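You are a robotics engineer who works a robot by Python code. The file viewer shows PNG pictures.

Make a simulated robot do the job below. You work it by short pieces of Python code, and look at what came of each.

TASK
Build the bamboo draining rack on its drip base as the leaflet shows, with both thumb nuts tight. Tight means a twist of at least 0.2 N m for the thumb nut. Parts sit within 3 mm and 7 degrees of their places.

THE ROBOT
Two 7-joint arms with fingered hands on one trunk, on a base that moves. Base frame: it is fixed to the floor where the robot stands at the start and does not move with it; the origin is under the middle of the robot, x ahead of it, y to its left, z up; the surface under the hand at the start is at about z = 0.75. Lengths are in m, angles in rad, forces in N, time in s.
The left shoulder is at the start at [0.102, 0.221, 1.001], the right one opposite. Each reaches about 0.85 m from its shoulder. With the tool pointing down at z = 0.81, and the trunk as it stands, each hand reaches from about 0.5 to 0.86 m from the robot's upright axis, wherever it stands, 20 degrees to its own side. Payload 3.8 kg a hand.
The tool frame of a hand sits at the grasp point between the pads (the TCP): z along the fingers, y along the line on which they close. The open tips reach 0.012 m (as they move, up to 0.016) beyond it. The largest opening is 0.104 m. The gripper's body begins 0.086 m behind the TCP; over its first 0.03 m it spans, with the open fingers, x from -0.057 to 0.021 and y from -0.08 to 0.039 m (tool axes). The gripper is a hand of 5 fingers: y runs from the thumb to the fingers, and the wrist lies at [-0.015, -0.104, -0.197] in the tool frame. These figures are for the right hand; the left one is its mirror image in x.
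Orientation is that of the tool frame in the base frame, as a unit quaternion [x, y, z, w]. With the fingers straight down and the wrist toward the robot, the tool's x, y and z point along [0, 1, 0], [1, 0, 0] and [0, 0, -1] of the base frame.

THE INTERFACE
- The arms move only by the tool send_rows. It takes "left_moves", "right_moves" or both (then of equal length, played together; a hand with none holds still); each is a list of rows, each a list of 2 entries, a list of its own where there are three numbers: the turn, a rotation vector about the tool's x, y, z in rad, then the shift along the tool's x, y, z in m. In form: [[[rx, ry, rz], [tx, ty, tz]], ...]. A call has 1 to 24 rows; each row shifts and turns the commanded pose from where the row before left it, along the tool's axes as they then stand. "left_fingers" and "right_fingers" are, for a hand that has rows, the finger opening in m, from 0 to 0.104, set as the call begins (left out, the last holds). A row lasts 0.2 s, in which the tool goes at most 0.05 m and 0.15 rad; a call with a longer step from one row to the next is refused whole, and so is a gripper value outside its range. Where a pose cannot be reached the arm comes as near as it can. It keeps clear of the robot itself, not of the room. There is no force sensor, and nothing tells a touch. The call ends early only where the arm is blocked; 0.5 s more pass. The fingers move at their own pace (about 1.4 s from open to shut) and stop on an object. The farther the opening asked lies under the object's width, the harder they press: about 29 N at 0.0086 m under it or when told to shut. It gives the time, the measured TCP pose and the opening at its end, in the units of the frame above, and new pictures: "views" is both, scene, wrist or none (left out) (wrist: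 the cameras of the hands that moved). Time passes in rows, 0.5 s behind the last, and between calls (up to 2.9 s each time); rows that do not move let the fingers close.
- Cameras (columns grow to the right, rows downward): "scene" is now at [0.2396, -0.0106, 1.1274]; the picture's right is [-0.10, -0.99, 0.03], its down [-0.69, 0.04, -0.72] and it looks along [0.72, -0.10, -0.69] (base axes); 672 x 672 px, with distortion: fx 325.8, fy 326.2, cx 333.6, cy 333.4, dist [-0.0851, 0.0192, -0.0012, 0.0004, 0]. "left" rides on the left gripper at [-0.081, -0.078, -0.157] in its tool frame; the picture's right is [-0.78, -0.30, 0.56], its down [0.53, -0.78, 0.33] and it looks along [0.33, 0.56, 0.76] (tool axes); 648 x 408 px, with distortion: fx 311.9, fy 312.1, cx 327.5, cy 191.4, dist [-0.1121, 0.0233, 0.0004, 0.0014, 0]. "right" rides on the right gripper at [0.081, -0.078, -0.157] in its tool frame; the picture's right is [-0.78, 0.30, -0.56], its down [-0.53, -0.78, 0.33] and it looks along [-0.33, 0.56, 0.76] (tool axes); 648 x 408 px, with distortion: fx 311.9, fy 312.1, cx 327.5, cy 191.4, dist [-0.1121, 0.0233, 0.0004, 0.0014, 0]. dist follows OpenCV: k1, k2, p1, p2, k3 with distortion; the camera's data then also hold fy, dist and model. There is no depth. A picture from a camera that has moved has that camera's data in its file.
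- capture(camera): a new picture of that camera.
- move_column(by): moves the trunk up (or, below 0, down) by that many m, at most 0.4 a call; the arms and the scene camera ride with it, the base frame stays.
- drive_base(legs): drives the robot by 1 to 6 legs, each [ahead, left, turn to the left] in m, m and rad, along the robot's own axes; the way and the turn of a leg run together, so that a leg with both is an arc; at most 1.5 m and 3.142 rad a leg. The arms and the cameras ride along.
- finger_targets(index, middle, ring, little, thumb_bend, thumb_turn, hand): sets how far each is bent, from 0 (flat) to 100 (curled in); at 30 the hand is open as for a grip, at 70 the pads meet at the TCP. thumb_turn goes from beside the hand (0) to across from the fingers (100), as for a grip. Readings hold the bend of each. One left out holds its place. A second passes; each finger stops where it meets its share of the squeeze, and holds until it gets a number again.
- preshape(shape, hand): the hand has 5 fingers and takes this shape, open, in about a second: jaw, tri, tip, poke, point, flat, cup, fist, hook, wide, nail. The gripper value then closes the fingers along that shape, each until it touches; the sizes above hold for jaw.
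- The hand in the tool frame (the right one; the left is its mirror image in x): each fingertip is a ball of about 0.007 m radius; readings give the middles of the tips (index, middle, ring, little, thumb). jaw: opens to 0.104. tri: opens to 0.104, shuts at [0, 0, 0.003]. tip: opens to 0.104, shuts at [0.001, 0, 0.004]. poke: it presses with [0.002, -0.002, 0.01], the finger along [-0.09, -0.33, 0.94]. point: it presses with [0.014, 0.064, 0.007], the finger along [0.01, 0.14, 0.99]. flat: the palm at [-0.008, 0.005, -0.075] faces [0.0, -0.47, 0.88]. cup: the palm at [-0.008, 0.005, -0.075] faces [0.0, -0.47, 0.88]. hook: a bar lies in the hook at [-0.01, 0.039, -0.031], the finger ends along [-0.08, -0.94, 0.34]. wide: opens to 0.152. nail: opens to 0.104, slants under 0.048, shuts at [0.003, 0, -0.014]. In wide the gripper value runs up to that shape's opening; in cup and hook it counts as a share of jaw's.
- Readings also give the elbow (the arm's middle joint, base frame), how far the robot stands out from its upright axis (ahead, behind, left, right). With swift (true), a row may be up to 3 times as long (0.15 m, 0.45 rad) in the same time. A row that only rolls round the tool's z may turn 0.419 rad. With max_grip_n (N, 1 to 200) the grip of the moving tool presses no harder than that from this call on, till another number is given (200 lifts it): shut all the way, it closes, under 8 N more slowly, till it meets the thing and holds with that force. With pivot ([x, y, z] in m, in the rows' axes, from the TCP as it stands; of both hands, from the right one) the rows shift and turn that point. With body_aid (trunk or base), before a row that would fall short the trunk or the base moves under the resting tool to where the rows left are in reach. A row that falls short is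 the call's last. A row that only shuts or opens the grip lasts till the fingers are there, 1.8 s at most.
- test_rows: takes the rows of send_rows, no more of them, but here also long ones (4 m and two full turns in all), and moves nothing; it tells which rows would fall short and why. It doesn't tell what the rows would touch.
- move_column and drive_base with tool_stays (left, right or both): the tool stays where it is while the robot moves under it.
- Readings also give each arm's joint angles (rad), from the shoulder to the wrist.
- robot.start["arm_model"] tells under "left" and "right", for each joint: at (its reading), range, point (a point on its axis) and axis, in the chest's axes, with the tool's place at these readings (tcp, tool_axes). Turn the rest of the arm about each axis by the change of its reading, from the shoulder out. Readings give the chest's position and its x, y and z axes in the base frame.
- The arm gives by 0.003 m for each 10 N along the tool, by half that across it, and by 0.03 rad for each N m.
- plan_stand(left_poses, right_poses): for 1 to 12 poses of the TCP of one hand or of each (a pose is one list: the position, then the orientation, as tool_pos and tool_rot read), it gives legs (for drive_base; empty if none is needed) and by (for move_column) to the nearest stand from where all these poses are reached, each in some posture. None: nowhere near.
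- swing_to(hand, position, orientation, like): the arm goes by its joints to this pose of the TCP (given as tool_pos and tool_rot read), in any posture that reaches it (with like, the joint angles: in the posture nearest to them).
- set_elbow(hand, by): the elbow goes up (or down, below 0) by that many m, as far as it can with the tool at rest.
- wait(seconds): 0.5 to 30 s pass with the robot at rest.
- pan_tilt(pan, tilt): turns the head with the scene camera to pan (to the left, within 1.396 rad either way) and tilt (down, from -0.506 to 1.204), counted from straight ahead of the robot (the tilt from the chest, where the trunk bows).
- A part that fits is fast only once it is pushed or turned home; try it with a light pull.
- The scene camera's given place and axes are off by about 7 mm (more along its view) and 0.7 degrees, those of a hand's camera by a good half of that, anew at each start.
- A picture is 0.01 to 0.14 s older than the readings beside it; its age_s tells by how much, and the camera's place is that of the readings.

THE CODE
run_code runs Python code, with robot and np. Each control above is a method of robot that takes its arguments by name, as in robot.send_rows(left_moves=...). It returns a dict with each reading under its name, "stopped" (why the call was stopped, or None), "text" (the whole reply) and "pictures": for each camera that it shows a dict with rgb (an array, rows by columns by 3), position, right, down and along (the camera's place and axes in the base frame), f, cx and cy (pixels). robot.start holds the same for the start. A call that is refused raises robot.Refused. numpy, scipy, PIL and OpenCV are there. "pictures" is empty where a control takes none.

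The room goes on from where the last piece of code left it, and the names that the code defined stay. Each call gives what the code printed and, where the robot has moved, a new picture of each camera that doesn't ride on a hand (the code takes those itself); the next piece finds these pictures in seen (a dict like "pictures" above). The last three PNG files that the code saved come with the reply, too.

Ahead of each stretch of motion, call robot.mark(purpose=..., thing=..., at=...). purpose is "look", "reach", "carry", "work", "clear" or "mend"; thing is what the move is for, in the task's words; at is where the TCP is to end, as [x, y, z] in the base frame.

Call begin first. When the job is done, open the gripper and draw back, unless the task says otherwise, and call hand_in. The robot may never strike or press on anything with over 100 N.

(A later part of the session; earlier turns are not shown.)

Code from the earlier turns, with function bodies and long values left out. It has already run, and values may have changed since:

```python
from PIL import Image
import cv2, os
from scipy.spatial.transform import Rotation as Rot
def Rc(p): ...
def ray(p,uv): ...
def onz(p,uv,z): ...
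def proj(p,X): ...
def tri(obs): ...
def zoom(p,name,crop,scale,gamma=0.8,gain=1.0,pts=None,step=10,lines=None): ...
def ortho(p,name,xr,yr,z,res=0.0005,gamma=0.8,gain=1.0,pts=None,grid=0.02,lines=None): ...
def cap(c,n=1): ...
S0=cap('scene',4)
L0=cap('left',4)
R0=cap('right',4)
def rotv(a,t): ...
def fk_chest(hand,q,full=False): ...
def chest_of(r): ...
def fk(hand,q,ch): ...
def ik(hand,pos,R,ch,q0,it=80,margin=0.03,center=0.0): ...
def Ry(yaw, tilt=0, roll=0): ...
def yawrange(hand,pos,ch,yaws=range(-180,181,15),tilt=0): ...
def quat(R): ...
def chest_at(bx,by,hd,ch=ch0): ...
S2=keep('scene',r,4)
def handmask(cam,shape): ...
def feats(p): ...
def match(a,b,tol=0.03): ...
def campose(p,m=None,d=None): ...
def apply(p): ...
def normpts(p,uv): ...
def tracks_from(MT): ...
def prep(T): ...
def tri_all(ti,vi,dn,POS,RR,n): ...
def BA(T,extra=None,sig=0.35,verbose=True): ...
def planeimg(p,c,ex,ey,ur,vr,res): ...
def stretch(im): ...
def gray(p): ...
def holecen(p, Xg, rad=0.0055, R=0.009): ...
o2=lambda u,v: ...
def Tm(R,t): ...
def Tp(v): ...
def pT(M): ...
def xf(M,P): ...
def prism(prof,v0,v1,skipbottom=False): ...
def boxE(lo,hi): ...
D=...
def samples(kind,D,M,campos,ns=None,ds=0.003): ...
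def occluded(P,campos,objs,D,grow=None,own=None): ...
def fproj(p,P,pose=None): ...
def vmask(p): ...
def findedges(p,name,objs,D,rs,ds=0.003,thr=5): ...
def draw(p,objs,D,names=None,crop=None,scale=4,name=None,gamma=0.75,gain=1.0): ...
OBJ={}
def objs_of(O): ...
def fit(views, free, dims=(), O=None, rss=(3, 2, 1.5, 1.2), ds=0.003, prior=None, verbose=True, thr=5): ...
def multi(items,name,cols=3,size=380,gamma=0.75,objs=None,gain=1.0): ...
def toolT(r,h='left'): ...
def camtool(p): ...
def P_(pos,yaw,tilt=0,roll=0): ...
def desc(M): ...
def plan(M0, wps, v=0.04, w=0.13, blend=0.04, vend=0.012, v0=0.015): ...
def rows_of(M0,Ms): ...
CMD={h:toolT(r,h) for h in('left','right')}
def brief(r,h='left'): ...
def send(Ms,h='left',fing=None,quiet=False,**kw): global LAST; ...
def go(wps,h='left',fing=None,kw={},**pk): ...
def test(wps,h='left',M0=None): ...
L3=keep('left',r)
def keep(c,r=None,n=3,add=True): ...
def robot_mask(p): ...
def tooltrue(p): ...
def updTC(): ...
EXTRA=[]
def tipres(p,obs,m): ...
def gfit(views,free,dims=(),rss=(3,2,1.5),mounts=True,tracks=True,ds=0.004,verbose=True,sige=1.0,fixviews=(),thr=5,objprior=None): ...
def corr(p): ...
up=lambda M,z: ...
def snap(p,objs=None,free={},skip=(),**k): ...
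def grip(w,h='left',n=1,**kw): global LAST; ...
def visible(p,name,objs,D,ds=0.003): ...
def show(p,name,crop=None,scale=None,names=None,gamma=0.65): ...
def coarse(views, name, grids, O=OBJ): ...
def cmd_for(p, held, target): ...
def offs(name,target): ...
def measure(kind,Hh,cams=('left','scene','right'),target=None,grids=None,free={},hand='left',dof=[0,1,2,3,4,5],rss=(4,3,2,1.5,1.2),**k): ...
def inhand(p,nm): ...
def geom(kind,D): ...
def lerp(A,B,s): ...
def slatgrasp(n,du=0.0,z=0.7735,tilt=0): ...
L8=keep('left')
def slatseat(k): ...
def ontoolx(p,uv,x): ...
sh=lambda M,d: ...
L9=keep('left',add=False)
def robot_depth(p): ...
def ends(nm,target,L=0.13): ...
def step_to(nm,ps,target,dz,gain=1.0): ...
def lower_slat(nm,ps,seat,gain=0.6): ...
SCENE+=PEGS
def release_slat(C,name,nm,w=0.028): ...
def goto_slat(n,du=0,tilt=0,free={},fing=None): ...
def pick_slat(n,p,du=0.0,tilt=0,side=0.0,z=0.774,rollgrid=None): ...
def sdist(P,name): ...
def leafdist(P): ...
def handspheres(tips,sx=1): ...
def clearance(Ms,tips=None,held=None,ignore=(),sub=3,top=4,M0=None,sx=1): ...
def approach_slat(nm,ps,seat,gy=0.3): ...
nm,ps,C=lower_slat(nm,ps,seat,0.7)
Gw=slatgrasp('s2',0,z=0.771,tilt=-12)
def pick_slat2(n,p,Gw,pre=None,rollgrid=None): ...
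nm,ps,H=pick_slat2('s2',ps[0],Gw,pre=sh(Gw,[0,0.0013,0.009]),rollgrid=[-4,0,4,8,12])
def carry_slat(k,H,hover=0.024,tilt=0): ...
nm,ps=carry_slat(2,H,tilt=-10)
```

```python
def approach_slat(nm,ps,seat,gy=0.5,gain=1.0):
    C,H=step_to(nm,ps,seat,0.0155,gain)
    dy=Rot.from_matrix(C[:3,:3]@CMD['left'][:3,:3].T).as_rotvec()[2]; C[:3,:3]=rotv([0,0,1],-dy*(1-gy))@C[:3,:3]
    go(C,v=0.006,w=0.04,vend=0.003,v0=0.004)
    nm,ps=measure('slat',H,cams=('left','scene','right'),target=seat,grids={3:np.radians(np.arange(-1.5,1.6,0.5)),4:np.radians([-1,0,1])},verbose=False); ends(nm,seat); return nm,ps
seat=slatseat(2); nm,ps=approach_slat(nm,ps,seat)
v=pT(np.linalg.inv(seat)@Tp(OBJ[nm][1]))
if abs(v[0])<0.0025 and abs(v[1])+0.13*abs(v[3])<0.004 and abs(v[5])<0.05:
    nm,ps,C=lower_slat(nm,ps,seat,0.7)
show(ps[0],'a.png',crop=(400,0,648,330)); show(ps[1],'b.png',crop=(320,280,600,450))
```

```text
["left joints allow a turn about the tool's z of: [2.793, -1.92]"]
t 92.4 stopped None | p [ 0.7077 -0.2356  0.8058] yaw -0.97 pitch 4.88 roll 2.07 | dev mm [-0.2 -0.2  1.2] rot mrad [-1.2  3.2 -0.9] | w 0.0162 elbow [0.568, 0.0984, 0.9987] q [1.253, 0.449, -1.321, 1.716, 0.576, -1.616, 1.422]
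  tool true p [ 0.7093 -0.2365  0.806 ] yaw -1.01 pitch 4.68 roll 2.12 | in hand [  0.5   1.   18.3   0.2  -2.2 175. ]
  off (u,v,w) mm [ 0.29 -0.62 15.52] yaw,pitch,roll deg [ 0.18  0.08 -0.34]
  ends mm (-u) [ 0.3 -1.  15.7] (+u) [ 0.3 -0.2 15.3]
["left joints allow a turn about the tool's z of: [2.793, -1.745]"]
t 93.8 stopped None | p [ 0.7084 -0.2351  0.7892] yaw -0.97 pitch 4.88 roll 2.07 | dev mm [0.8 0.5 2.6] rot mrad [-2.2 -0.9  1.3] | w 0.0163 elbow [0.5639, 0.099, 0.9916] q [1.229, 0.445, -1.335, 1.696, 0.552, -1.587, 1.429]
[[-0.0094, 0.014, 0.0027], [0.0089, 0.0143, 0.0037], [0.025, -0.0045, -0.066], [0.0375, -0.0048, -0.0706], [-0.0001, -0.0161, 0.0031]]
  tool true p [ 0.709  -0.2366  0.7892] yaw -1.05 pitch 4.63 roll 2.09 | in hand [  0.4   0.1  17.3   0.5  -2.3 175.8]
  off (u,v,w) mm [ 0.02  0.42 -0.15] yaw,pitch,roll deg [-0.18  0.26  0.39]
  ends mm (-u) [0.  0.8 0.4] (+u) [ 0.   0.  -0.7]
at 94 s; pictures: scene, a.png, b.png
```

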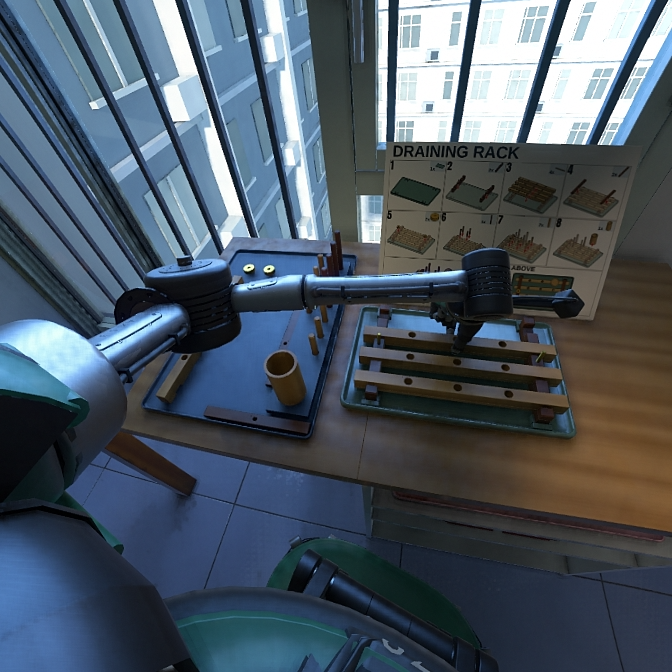

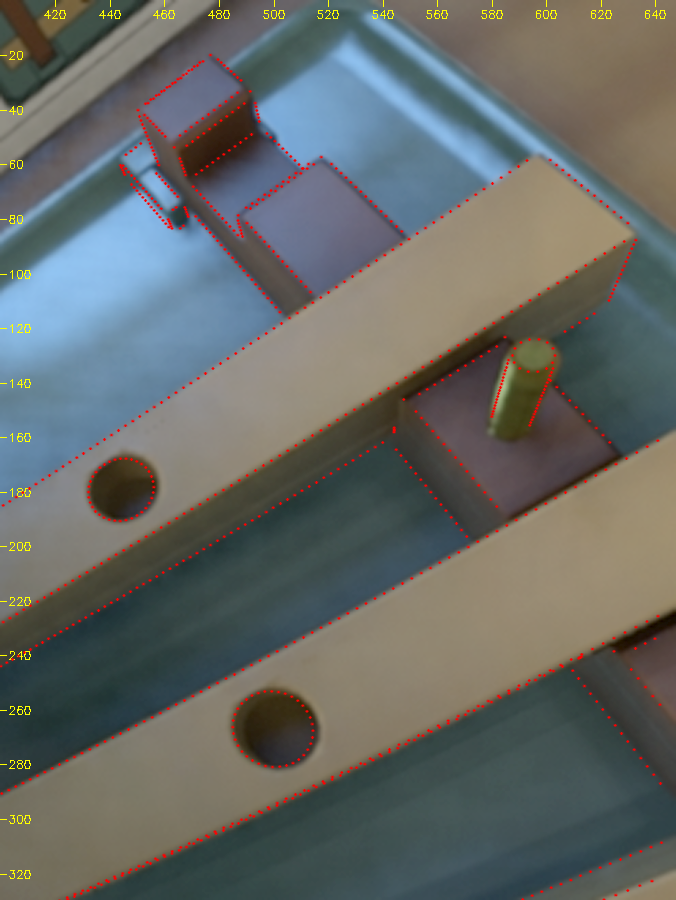

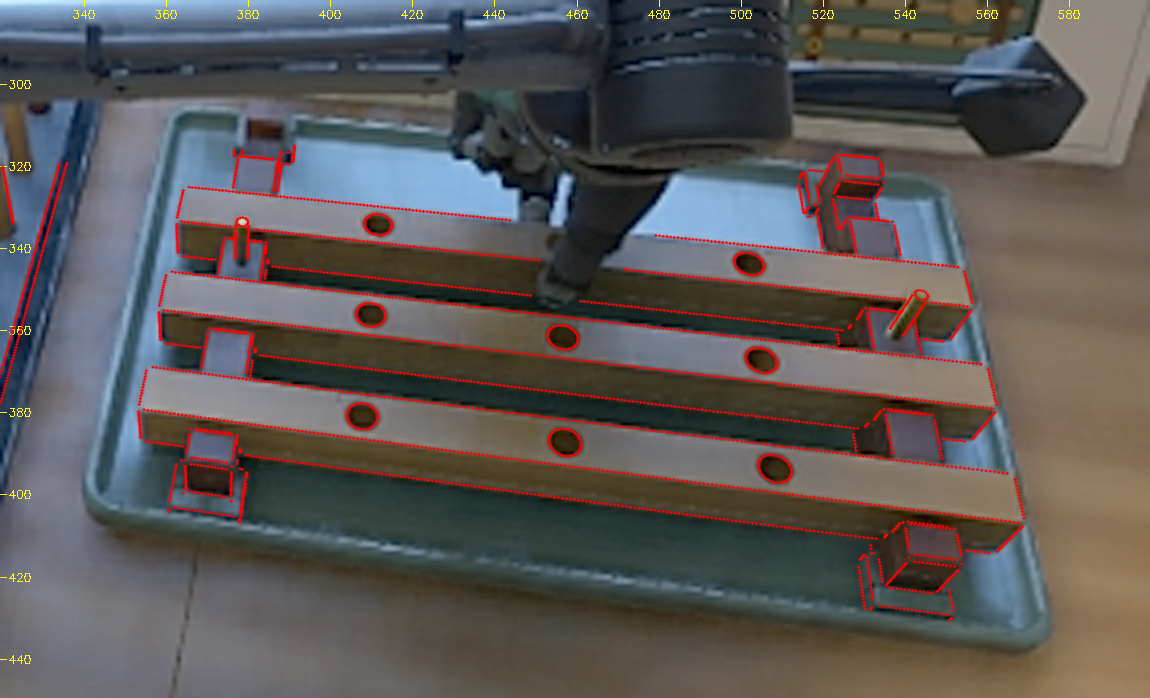

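```python
release_slat(C,'S2',nm,0.026)
ps=goto_slat('s1',0,free={'S2':[0,1,2,3,4,5]},fing=None); offs('S2',slatseat(2)); ends('S2',slatseat(2))
Lc=ps[0]
nm,ps,H=pick_slat2('s1',ps[0],slatgrasp('s1',0,z=0.7735))
show(ps[0],'a.png',crop=(260,0,648,400))
```

```text
["left joints allow a turn about the tool's z of: [2.793, -1.745]"]
t 96.0 stopped None | p [ 0.7087 -0.2353  0.7883] yaw -0.97 pitch 4.88 roll 2.07 | dev mm [1.1 0.3 1.7] rot mrad [-2.2 -0.9  1.3] | w 0.0254 elbow [0.563, 0.0992, 0.9884] q [1.227, 0.443, -1.335, 1.693, 0.55, -1.587, 1.428]
[[-0.0088, 0.02, 0.004], [0.008, 0.0193, 0.004], [0.0258, -0.0074, -0.0571], [0.0363, -0.0084, -0.0654], [0.0001, -0.0206, 0.0017]]
["left joints allow a turn about the tool's z of: [1.745, -1.222]"]
t 100.5 stopped None | p [0.6936 0.2454 0.8104] yaw -94.01 pitch -0.11 roll 0.12 | dev mm [-0.8 -0.4  1.9] rot mrad [-2.1 -1.9 -2.5] | w 0.0254 elbow [0.4034, 0.3478, 1.1169] q [1.093, 1.623, -1.267, 1.431, 2.334, -1.283, -1.763]
s1 [0.6923 0.2468 0.7546] deg [-5.65  0.    0.  ] sd [0.3 0.5 6.3]
S2 [ 0.708  -0.2357  0.7721] deg [88.62  0.04 -0.4 ] sd [0.2 0.2 0.3 1.4 2.1 8.1]
left d [ 0.8  0.5 -1.6  2.9  0.1 -0.8]
scene d [-0.  -0.1  0.1 -0.1 -0.1 -0.1]
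right d [ 0.6 -0.5 -0.   1.2  0.9  0.6]
edges 7949 mad 0.19
p [0.6937 0.2461 0.8107] yaw -94.03 pitch -0.14 roll 0.06 [[-0.0088, 0.02, 0.004], [0.008, 0.0193, 0.004], [0.0254, -0.0071, -0.0559], [0.0357, -0.0089, -0.0625], [0.0001, -0.0206, 0.0017]]
  off (u,v,w) mm [-0.06  0.1  -0.11] yaw,pitch,roll deg [-0.04  0.04 -0.4 ]
  ends mm (-u) [-0.1  0.2 -0. ] (+u) [-0.1  0.  -0.2]
["left joints allow a turn about the tool's z of: [1.745, -1.047]"]
t 101.8 stopped None | p [0.693  0.2463 0.7733] yaw -95.39 pitch -0.11 roll 0.01 | dev mm [ 0.  -0.2  2. ] rot mrad [-4.5 -0.8  1.8] | w 0.0254 elbow [0.4173, 0.345, 1.1044] q [1.047, 1.566, -1.302, 1.37, 2.349, -1.244, -1.845]
t 103.3 stopped None | p [0.693  0.2464 0.7734] yaw -95.39 pitch -0.11 roll 0.01 | dev mm [ 0.  -0.1  2.1] rot mrad [-4.5 -0.8  1.8] | w 0.0 elbow [0.4177, 0.3456, 1.1017] q [1.047, 1.566, -1.3, 1.37, 2.347, -1.244, -1.845]
[[-0.0092, 0.004, 0.0027], [0.0082, 0.003, 0.0039], [0.0246, -0.0068, -0.0556], [0.0359, -0.0086, -0.0623], [-0.0001, -0.0049, 0.0027]]
  tool true p [0.6924 0.247  0.774 ] yaw -95.40 pitch -0.17 roll -0.06 | in hand [ -1.5  -3.4  10.4   3.7   4.1 176. ]
  off (u,v,w) mm [-1.41  3.59  9.04] yaw,pitch,roll deg [-3.44 -4.04 -4.23]
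at 103 s; pictures: scene, a.png
```

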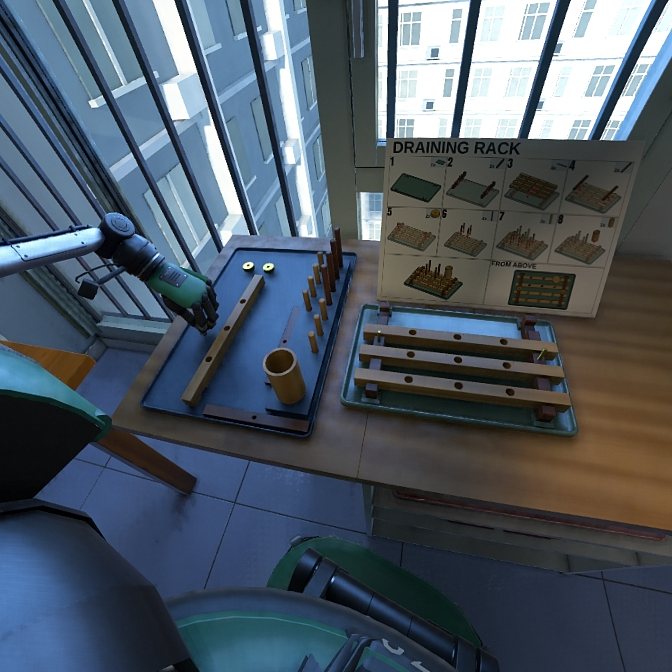

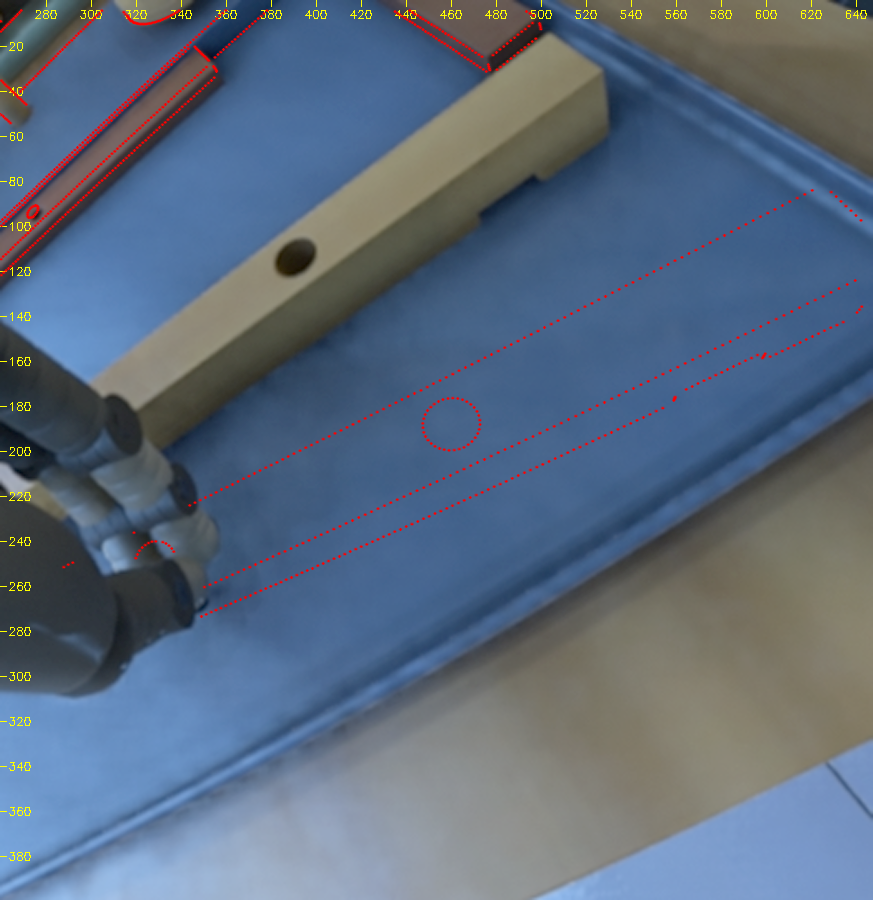

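```python
sc=[p for p in EXTRA if p['cam']=='scene']
print([p['r']['time'] for p in sc[-8:]])
ims=[zoom(p,None,(140,240,340,440),1.9,gamma=0.6,step=0) for p in sc[-8:][1:4]+sc[-3:]]
Image.fromarray(np.vstack([np.hstack(ims[:3]),np.hstack(ims[3:])])).save('a.png')
show(Lc,'b.png')
```

```text
[77.7, 84.5, 86.5, 91.3, 92.4, 93.8, 100.5, 103.3]
at 103 s; pictures: a.png, b.png
```

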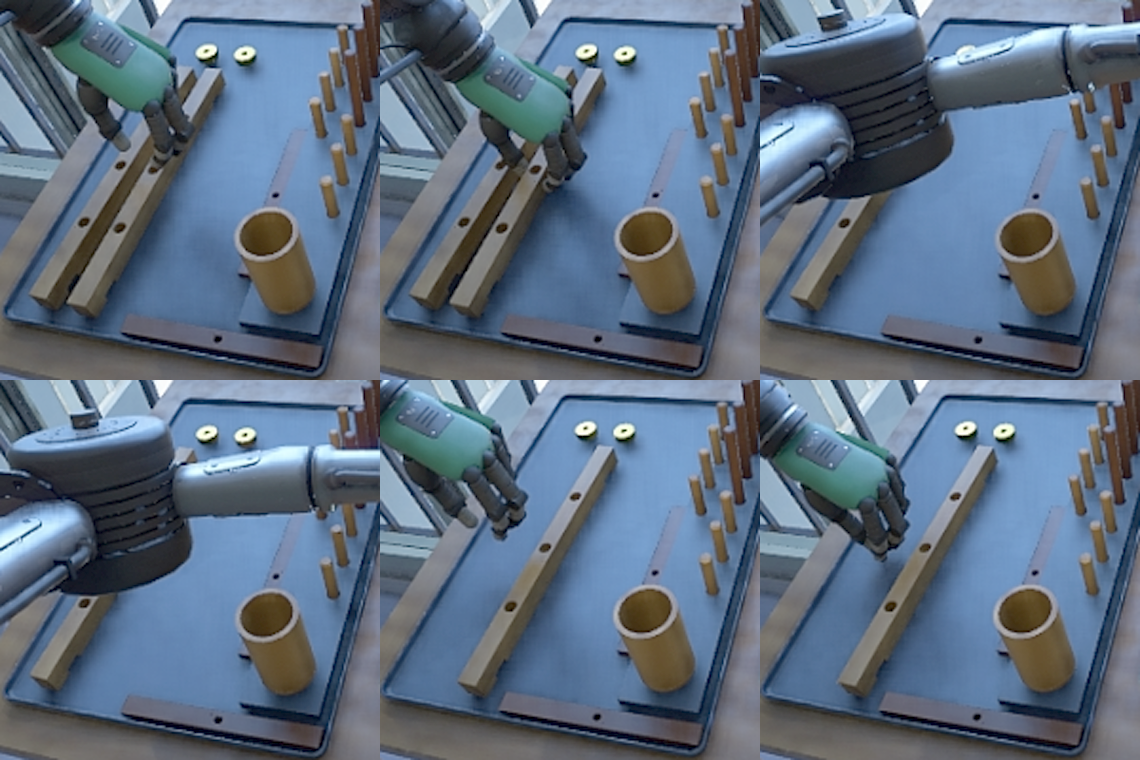

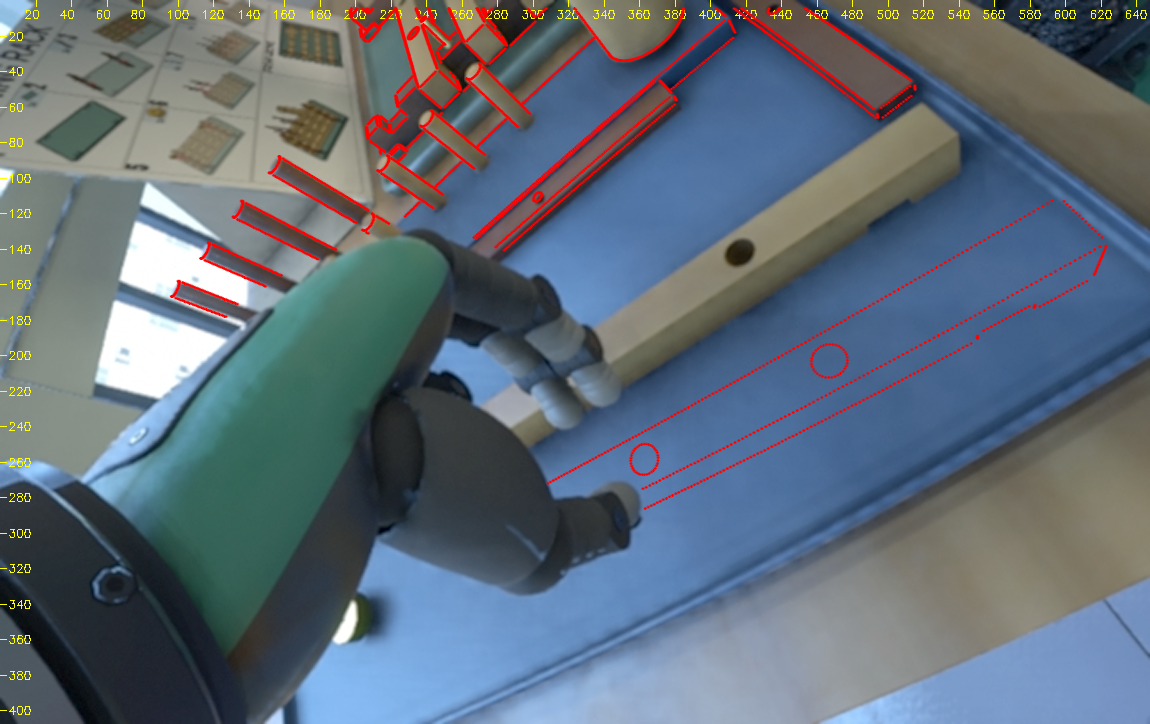

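```python
print(onz(ps[1],(140+(924-760)/1.9,240+(548-380)/1.9),0.7782),onz(ps[1],(140+(891-760)/1.9,240+(606-380)/1.9),0.7782),onz(ps[1],(140+(956-760)/1.9,240+(496-380)/1.9),0.7782))
a,b,c=[onz(ps[1],(140+(u-760)/1.9,240+(v-380)/1.9),0.7782) for u,v in((891,606),(924,548),(956,496))]
OBJ['s1'][1]=np.r_[b[:2],0.7543,np.arctan2(*(c-a)[1::-1]),0,0]; SCENE.append('s1')
Sc=sc[-2]
for p in [ps[0],ps[1],Lc,Sc]: p['objs']=list(SCENE)
coarse([ps[0],ps[1],Lc],'s1',{0:np.arange(-.002,.0021,.001),1:np.arange(-.002,.0021,.001),3:np.radians(np.arange(-1,1.1,0.5))})
gfit([ps[0],ps[1],Lc,Sc],{'s1':[0,1,3],'n1':[0,1],'n2':[0,1],'c2':[0,1,3]},mounts=False,tracks=False,ds=0.002,thr=3)
show(ps[0],'a.png',crop=(260,0,648,400)); show(ps[1],'b.png',crop=(140,230,370,445))
```

```text
[0.6928 0.1916 0.7782] [0.619  0.1954 0.7782] [0.7688 0.1852 0.7782]
s1 [0.694  0.192  0.7543] deg [-3.82  0.    0.  ] sd [0.1 0.1 0.7]
n1 [0.8949 0.2265 0.753 ] deg [0. 0. 0.] sd [0.4 0.4]
n2 [0.8944 0.1746 0.7528] deg [0. 0. 0.] sd [0.4 0.3]
c2 [0.5298 0.0783 0.7566] deg [89.45  0.    0.  ] sd [0.1 0.2 1.4]
scene d [ 0.1 -0.1 -0.1  0.  -0.3  0. ]
left d [ 0.8  0.3 -1.5  2.3  0.1 -1.3]
scene d [ 0.  -0.1 -0.  -0.1 -0.2 -0. ]
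edges 14097 mad 0.17
at 103 s; pictures: a.png, b.png
```

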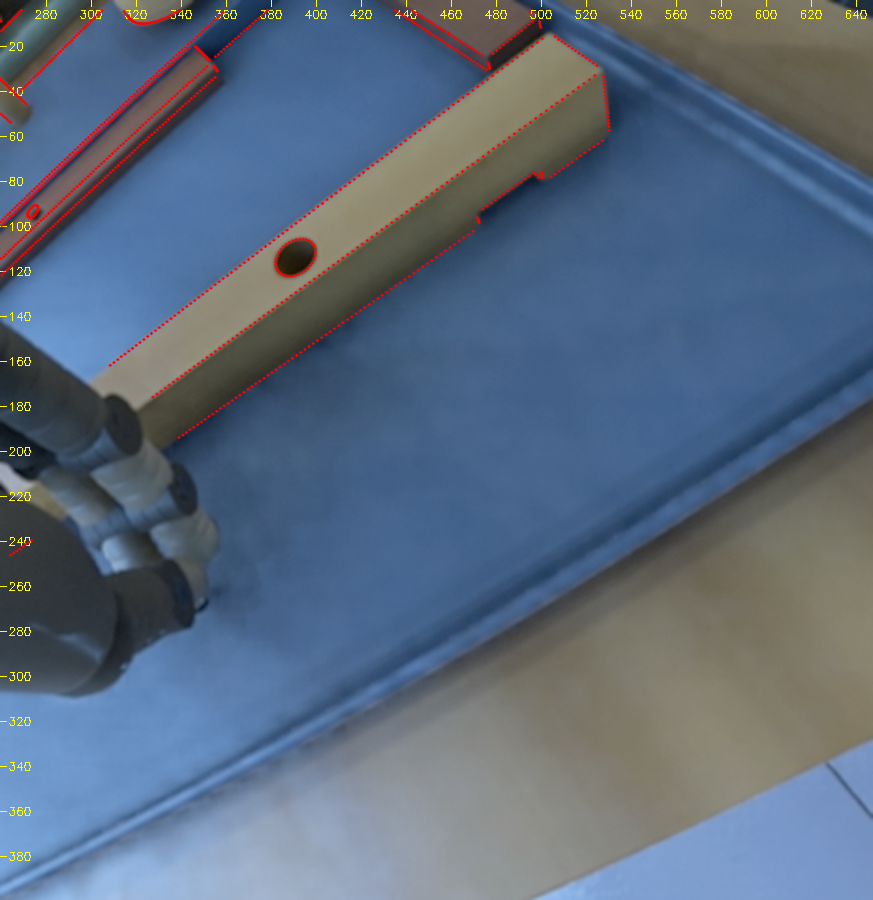

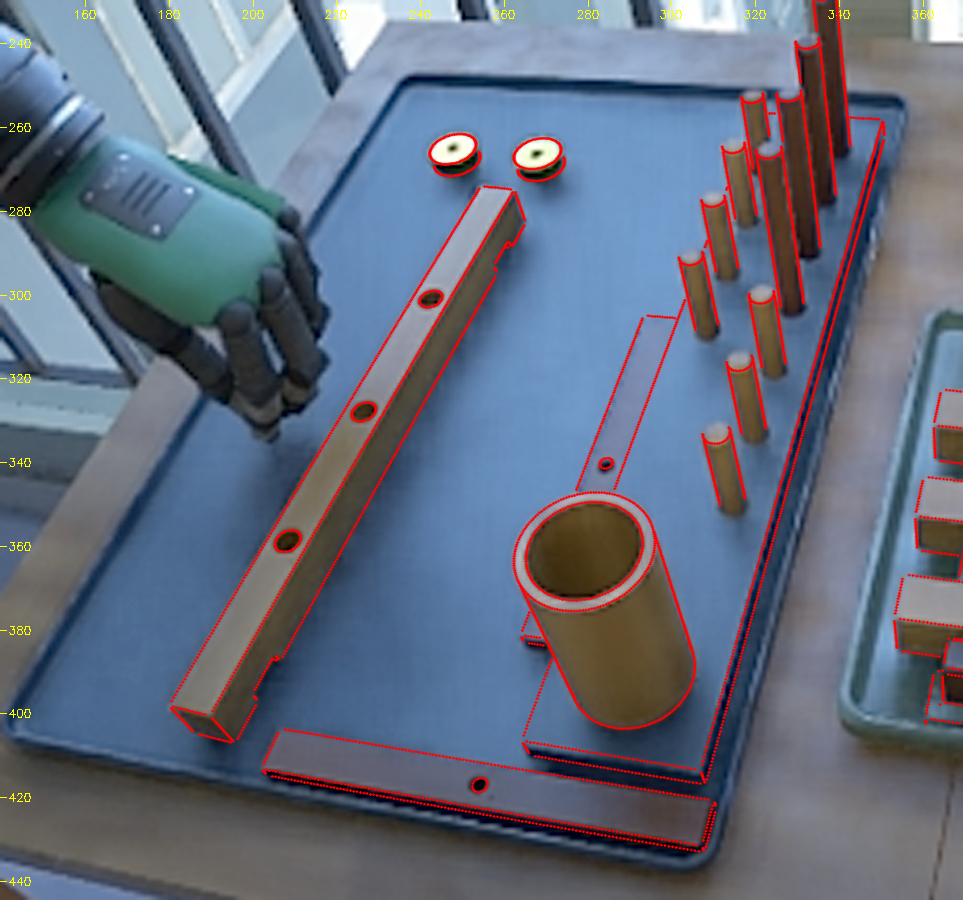

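```python
def support(p,n,rs=1.5):
    ob=objs_of({k:OBJ[k] for k in p['objs']}); P,Tn,ns,uv,ok=visible(p,n,ob,D,0.002); f=findedges(p,n,ob,D,rs,0.002,5)
    if f is None: return 0,0
    e=np.abs(((uv[f['idx']]-f['tgt'])*f['n']).sum(1)); return round(float((e<0.8).sum()/max(ok.sum(),1)),2),int(ok.sum())
def look(free={},cams=('left','scene'),verbose=False,**k):
    ps=[keep(c,add=False) for c in cams]; EXTRA.extend(ps)
    for p in ps: p['objs']=list(SCENE)
    gfit(ps,free,mounts=False,tracks=False,ds=0.002,thr=3,verbose=verbose,**k)
    print('  tool true',desc(tooltrue(ps[0])))
    for n in free: print('  ',n,np.round(OBJ[n][1][:3],4),np.round(np.degrees(OBJ[n][1][3:]),2),'support',[support(p,n) for p in ps])
    return ps
Gw=slatgrasp('s1',0,z=0.7735); robot.mark(purpose='mend',thing='slat',at=Gw[:3,3].tolist()); C0=CMD['left']
r=go([up(C0,0.035),lerp(up(C0,0.045),up(Gw,0.042),0.6),up(Gw,0.028)],fing=0.028,v=0.02,blend=0.015,v0=0.008,vend=0.006)
ps=look({'s1':[0,1,3]})
if support(ps[0],'s1')[0]>0.5:
    robot.mark(purpose='reach',thing='slat',at=Gw[:3,3].tolist())
    nm,ps,H=pick_slat2('s1',ps[0],slatgrasp('s1',0,z=0.7735))
show(ps[0],'a.png',crop=(260,0,648,400))
```

```text
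["left joints allow a turn about the tool's z of: [1.92, -1.047]"]
t 105.0 stopped None | p [0.6933 0.1911 0.803 ] yaw -93.67 pitch 0.34 roll -0.01 | dev mm [-0.7 -0.9  1.5] rot mrad [ 6.  -0.2  2.7] | w 0.0262 elbow [0.4105, 0.3483, 1.1106] q [1.068, 1.602, -1.237, 1.573, 2.278, -1.175, -1.625]
  tool true p [0.6933 0.1922 0.8038] yaw -93.67 pitch 0.25 roll 0.08
   s1 [0.694  0.1919 0.7543] [-3.85  0.    0.  ] support [(0.97, 347), (0.95, 538)]
["left joints allow a turn about the tool's z of: [1.92, -0.873]"]
t 105.9 stopped None | p [0.6947 0.1902 0.7716] yaw -93.78 pitch -0.11 roll 0.00 | dev mm [ 0.  -1.5  0.4] rot mrad [ 2.3 -1.5  4. ] | w 0.0262 elbow [0.4176, 0.3423, 1.0999] q [1.028, 1.555, -1.265, 1.522, 2.297, -1.127, -1.684]
t 107.4 stopped None | p [0.6946 0.1901 0.772 ] yaw -93.78 pitch -0.11 roll 0.12 | dev mm [-0.1 -1.6  0.8] rot mrad [ 2.2 -3.5  4. ] | w 0.0142 elbow [0.4176, 0.3423, 1.0999] q [1.028, 1.555, -1.265, 1.524, 2.297, -1.127, -1.684]
[[-0.0086, 0.0128, 0.0041], [0.0086, 0.0123, 0.0043], [0.0239, -0.0083, -0.061], [0.0346, -0.0075, -0.0676], [-0.0005, -0.0171, 0.0029]]
  tool true p [0.6946 0.1909 0.7733] yaw -93.69 pitch -0.32 roll 0.14 | in hand [  -0.5   -2.5   18.8    0.7   -0.1 -178.7]
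  off (u,v,w) mm [0.15 1.43 0.16] yaw,pitch,roll deg [-0.51 -0.03  0.99]
at 107 s; pictures: scene, a.png
```

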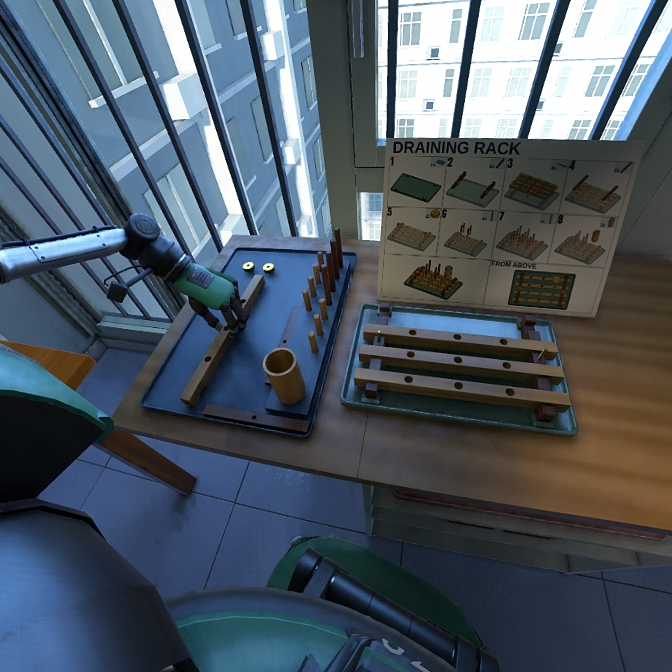

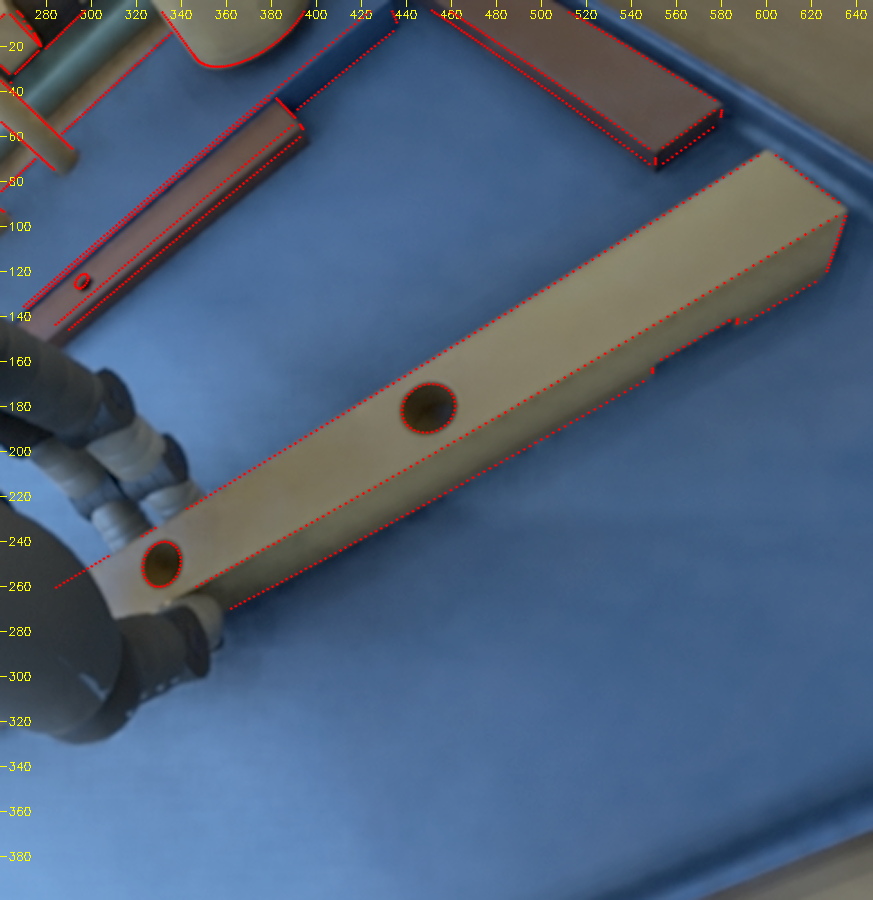

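```python
nm,ps=carry_slat(3,H)
seat=slatseat(3)
if nm and support(ps[0],nm)[0]>0.5 and support(ps[0],'RR')[0]>0.4:
    nm,ps=approach_slat(nm,ps,seat)
    v=pT(np.linalg.inv(seat)@Tp(OBJ[nm][1]))
    if abs(v[0])<0.0025 and abs(v[1])+0.13*abs(v[3])<0.004 and abs(v[5])<0.05:
        nm,ps,C=lower_slat(nm,ps,seat,0.7)
show(ps[0],'a.png',crop=(400,0,648,330)); show(ps[1],'b.png',crop=(320,280,600,450))
```

```text
clearance mm [(32.4, 'q1', 'held', 0.78), (42.5, 'q2', 'held', 0.73), (49.5, 'RL', 'held', 1.0), (49.5, 'RR', 'held', 1.0), (51.8, 'S2', 'held', 1.0)]
every row is in reach
["left joints allow a turn about the tool's z of: [2.618, -1.571]"]
t 112.4 stopped None | p [ 0.7569 -0.2362  0.8165] yaw -0.65 pitch -1.30 roll 0.17 | dev mm [-1.3  0.   1.5] rot mrad [1.2 0.1 0.2] | w 0.0125 elbow [0.5744, 0.0965, 1.0087] q [1.311, 0.463, -1.354, 1.639, 0.525, -1.503, 1.421]
[[-0.0086, 0.0128, 0.0041], [0.0079, 0.0127, 0.0038], [0.0245, -0.0051, -0.065], [0.0363, -0.005, -0.0713], [-0.0005, -0.0171, 0.0029]]
  tool true p [ 0.7589 -0.2373  0.816 ] yaw -0.75 pitch -1.46 roll 0.12 | in hand [   0.2   -2.    20.3    1.1    0.7 -178.8]
  off (u,v,w) mm [-0.29 -1.39 23.38] yaw,pitch,roll deg [-0.46 -0.82 -0.21]
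  ends mm (-u) [-0.3 -0.3 21.5] (+u) [-0.3 -2.4 25.2]
["left joints allow a turn about the tool's z of: [2.618, -1.745]"]
t 113.1 stopped None | p [ 0.7571 -0.2357  0.8085] yaw -0.32 pitch -1.14 roll -0.81 | dev mm [ 0.2 -0.1  1.4] rot mrad [-1.7 -1.   1.6] | w 0.0125 elbow [0.5706, 0.1014, 1.0052] q [1.293, 0.469, -1.353, 1.639, 0.518, -1.485, 1.433]
  tool true p [ 0.7582 -0.2362  0.8086] yaw -0.34 pitch -1.18 roll -0.68 | in hand [   0.1   -1.8   20.8    1.1    0.4 -178.7]
  off (u,v,w) mm [ 0.37 -0.8  15.6 ] yaw,pitch,roll deg [-0.11  0.23  0.16]
  ends mm (-u) [ 0.4 -0.6 16.1] (+u) [ 0.4 -1.  15.1]
["left joints allow a turn about the tool's z of: [2.618, -1.571]"]
t 114.7 stopped None | p [ 0.7566 -0.2359  0.7924] yaw -0.48 pitch -1.30 roll -0.64 | dev mm [ 0.3 -0.   3.3] rot mrad [-1.5 -1.9 -2.5] | w 0.0126 elbow [0.57, 0.1009, 1.0009] q [1.267, 0.461, -1.367, 1.62, 0.489, -1.459, 1.445]
[[-0.0101, 0.0136, 0.0034], [0.0079, 0.0127, 0.0038], [0.0245, -0.0051, -0.065], [0.0363, -0.005, -0.0713], [-0.0012, -0.0173, 0.0036]]
  tool true p [ 0.7578 -0.2367  0.791 ] yaw -0.38 pitch -1.36 roll -0.62 | in hand [   0.1   -2.3   19.3    1.1    0.3 -178.2]
  off (u,v,w) mm [-0.1   0.18 -0.46] yaw,pitch,roll deg [-0.18  0.24  0.42]
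  ends mm (-u) [-0.1  0.6  0.1] (+u) [-0.1 -0.2 -1. ]
at 115 s; pictures: scene, a.png, b.png
```

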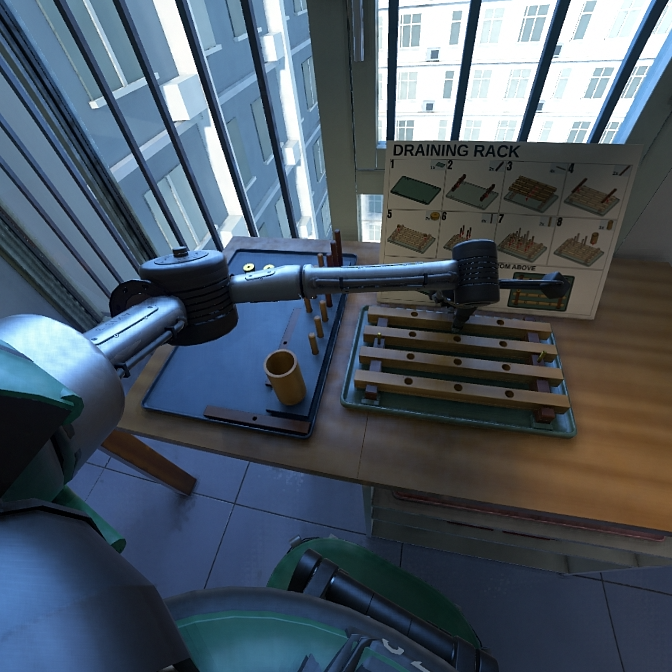

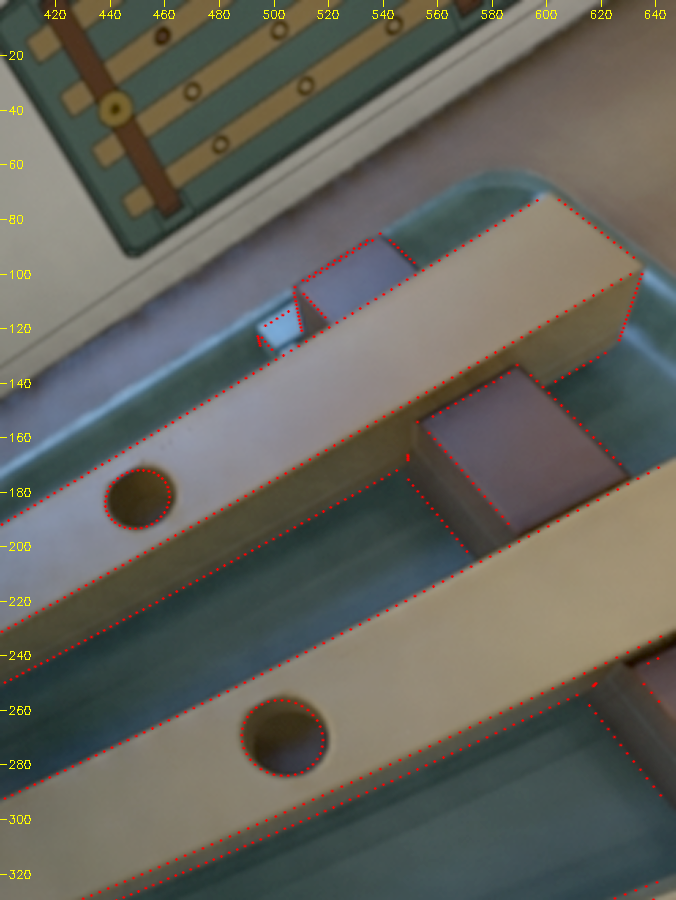

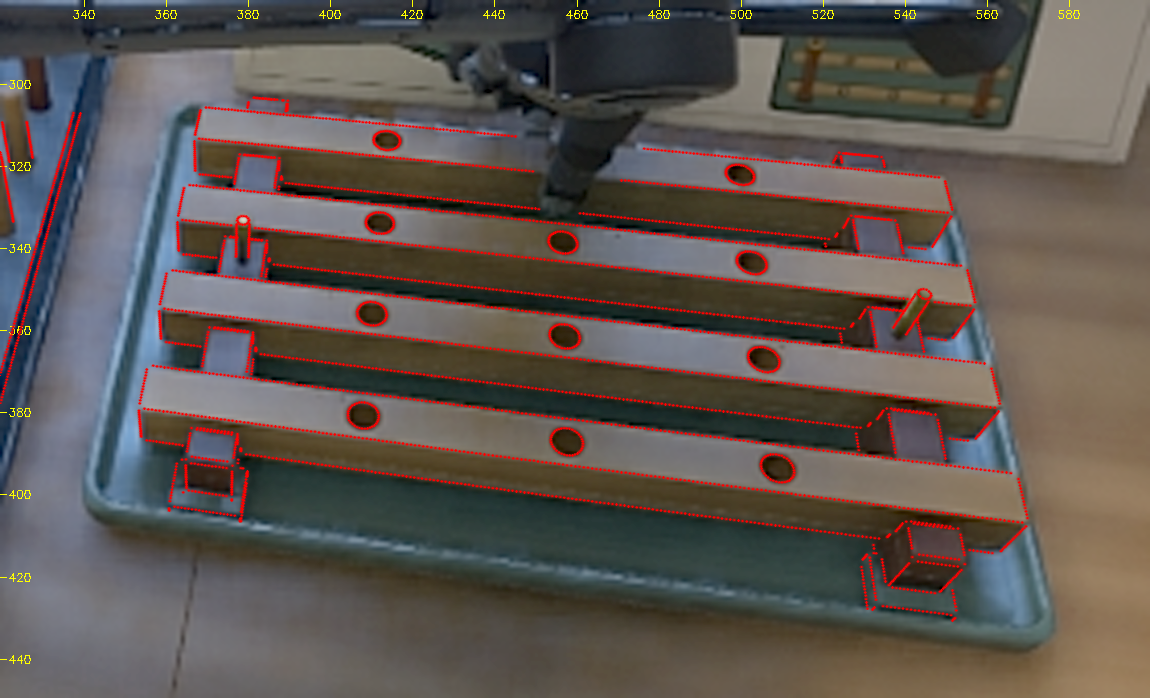

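```python
Cs3=C.copy(); nm_s3=nm
LV=[p for p in EXTRA if p['cam']=='left' and p['r']['left_tool_pos'][1]>0.05 and p['r']['left_tool_pos'][0]<0.8]+[L3,L8,L9]
print([p['r']['time'] for p in LV])
multi([(p,(0.597,0.08,0.76),0.03) for p in LV if p['r']['time'] in(86.5,100.5,103.3,107.4,84.5,105.0)][:6],'a.png',gamma=0.5)
multi([(p,(0.53,0.165,0.76),0.03) for p in LV if p['r']['time'] in(86.5,100.5,103.3,107.4,84.5,46.7)][:6],'b.png',gamma=0.5)
multi([(S0,(0.597,0.08,0.76),0.03),(L0,(0.597,0.08,0.76),0.03),(L0,(0.53,0.165,0.76),0.03),(S0,(0.53,0.165,0.76),0.03),(R0,(0.53,-0.01,0.76),0.03),(L0,(0.53,-0.01,0.76),0.03)],'c.png',gamma=0.5)
```

```text
[49.3, 54.5, 68.4, 70.8, 84.5, 86.5, 100.5, 103.3, 105.0, 107.4, 9.7, 46.7, 53.2]
at 115 s; pictures: a.png, b.png, c.png
```

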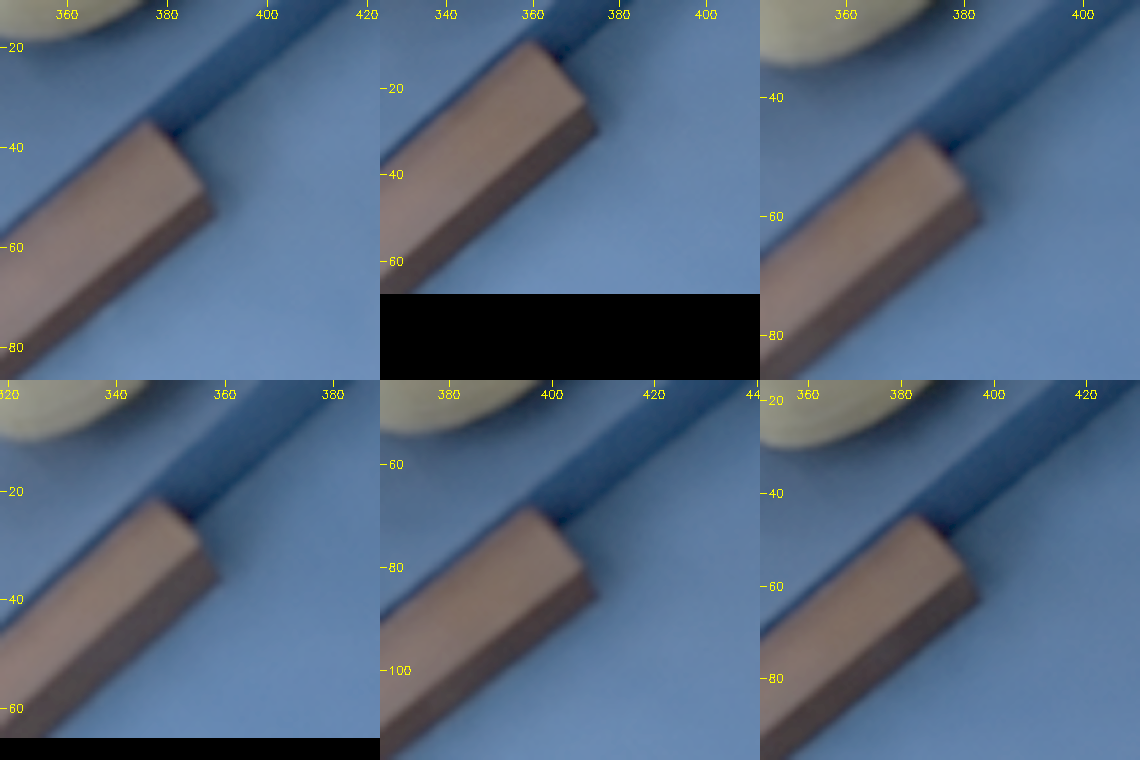

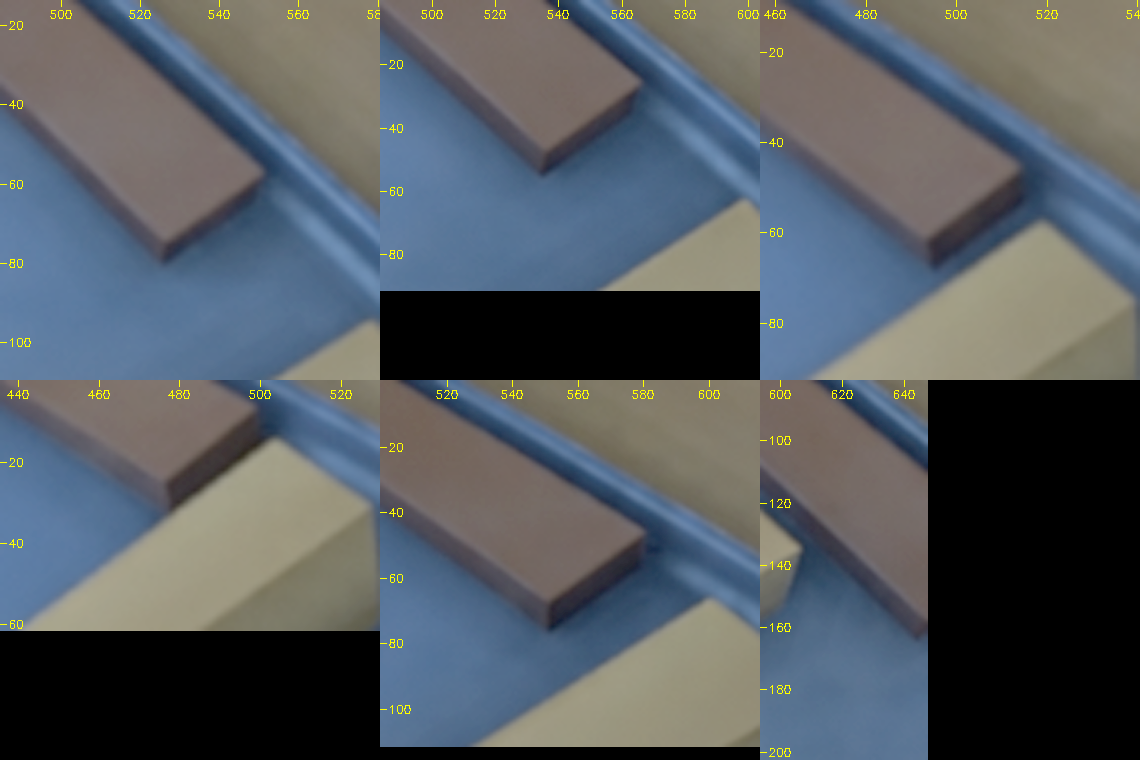

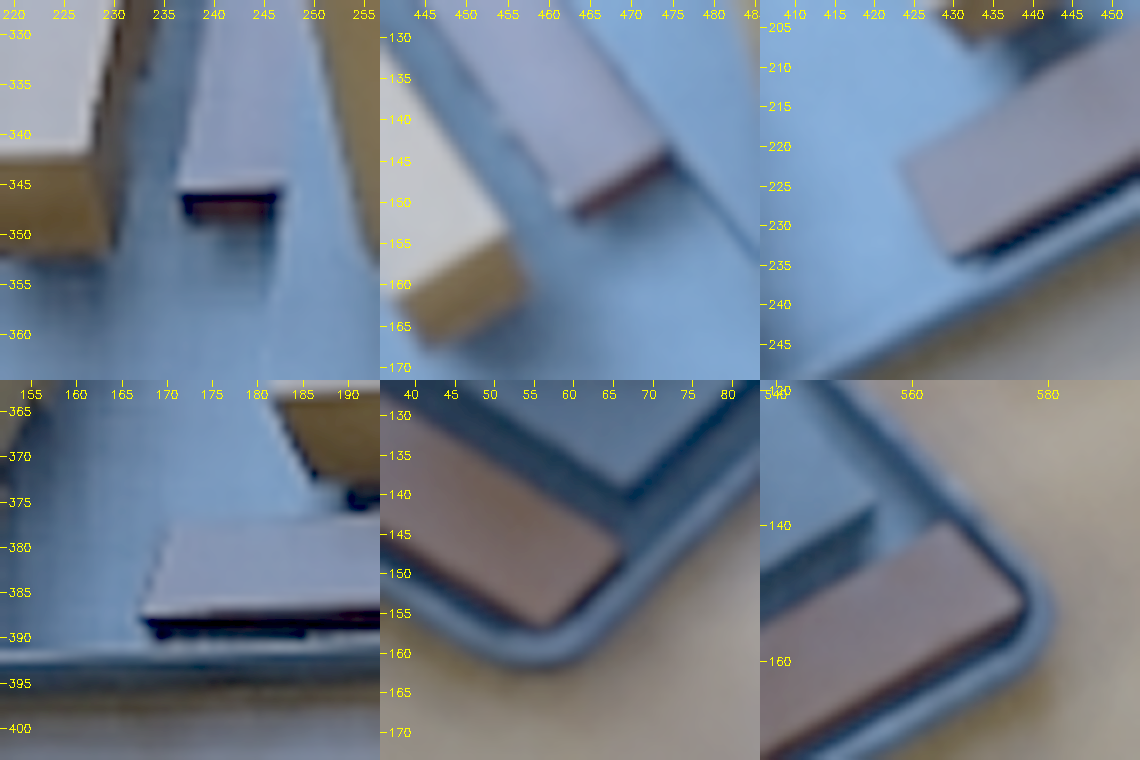

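```python
D.update(bH=0.0065,bL=0.1846,bW=0.018,bR=0.003)
OBJ['c1'][1][2]=0.7575; OBJ['c2'][1][2]=0.7575
VV=LV+[S0,L0,R0,S2]
for p in VV:
    p['skip']=[n for n in p['objs'] if n not in('c1','c2','block')]
gfit(VV,{'c1':[0,1,2,3],'c2':[0,1,2,3]},['bH','bL','bW','bR'],mounts=False,tracks=False,ds=0.002,thr=3,fixviews=VV,rss=(4,3,2,1.5,1.2))
gfit(VV,{'block':[0,1,2,3]},['oH','oL','oW'],mounts=False,tracks=False,ds=0.003,thr=3,fixviews=VV,rss=(3,2,1.5,1.2))
for p in VV: p['skip']=()
ob={k:objs_of(OBJ)[k] for k in('c1','c2','block')}
multi([(p,X_,0.03) for X_ in((0.597,0.08,0.76),(0.53,0.165,0.76)) for p in LV if p['r']['time'] in(86.5,103.3,107.4)],'a.png',gamma=0.5,objs=ob)
# rim profile: sample across the front rim at y=0.2 in several views, for assumed heights
def profile(p,y,z,xs): 
    uv=proj(p,np.c_[xs,np.full_like(xs,y),np.full_like(xs,z)]).astype(np.float32); return cv2.remap(p['rgb'].astype(np.float32),uv[None,:,0],uv[None,:,1],cv2.INTER_CUBIC)[0]
ortho(L0,'b.png',(0.50,0.57),(-0.03,0.22),0.7625,res=0.00022,grid=0.01,gamma=0.6)
im1=ortho([p for p in LV if p['r']['time']==107.4][0],None,(0.50,0.57),(-0.03,0.22),0.7625,res=0.00022,grid=0.01,gamma=0.6)
im2=ortho(S0,None,(0.50,0.57),(-0.03,0.22),0.7625,res=0.00022,grid=0.01,gamma=0.6)
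Image.fromarray(np.vstack([np.array(Image.open('b.png')),im1,im2])).save('b.png')
```

```text
c1 [0.6875 0.0724 0.7544] deg [-0.71  0.    0.  ] sd [0.1 0.1 0.1 0.8]
c2 [0.5297 0.0786 0.7544] deg [89.4  0.   0. ] sd [0.  0.1 0.1 0.6]
{'bH': 0.0085, 'bL': 0.1843, 'bW': 0.0184, 'bR': 0.0031}
left d [-0.7  0.4 -0.4  2.6 -0.2 -1.3]
right d [ 0.4 -0.2 -0.7 -1.1 -0.   0. ]
scene d [ 0.1  0.   0.2  0.2 -0.2 -0. ]
edges 4840 mad 0.16
block [0.7426 0.0259 0.7544] deg [-0.95  0.    0.  ] sd [0.4 0.1 0.2 0.5]
{'oH': 0.0116, 'oL': 0.3917, 'oW': 0.0734}
left d [-0.7  0.4 -0.4  2.6 -0.2 -1.3]
right d [ 0.4 -0.2 -0.7 -1.1 -0.   0. ]
scene d [ 0.1  0.   0.2  0.2 -0.2 -0. ]
edges 6121 mad 0.18
at 115 s; pictures: a.png, b.png
```

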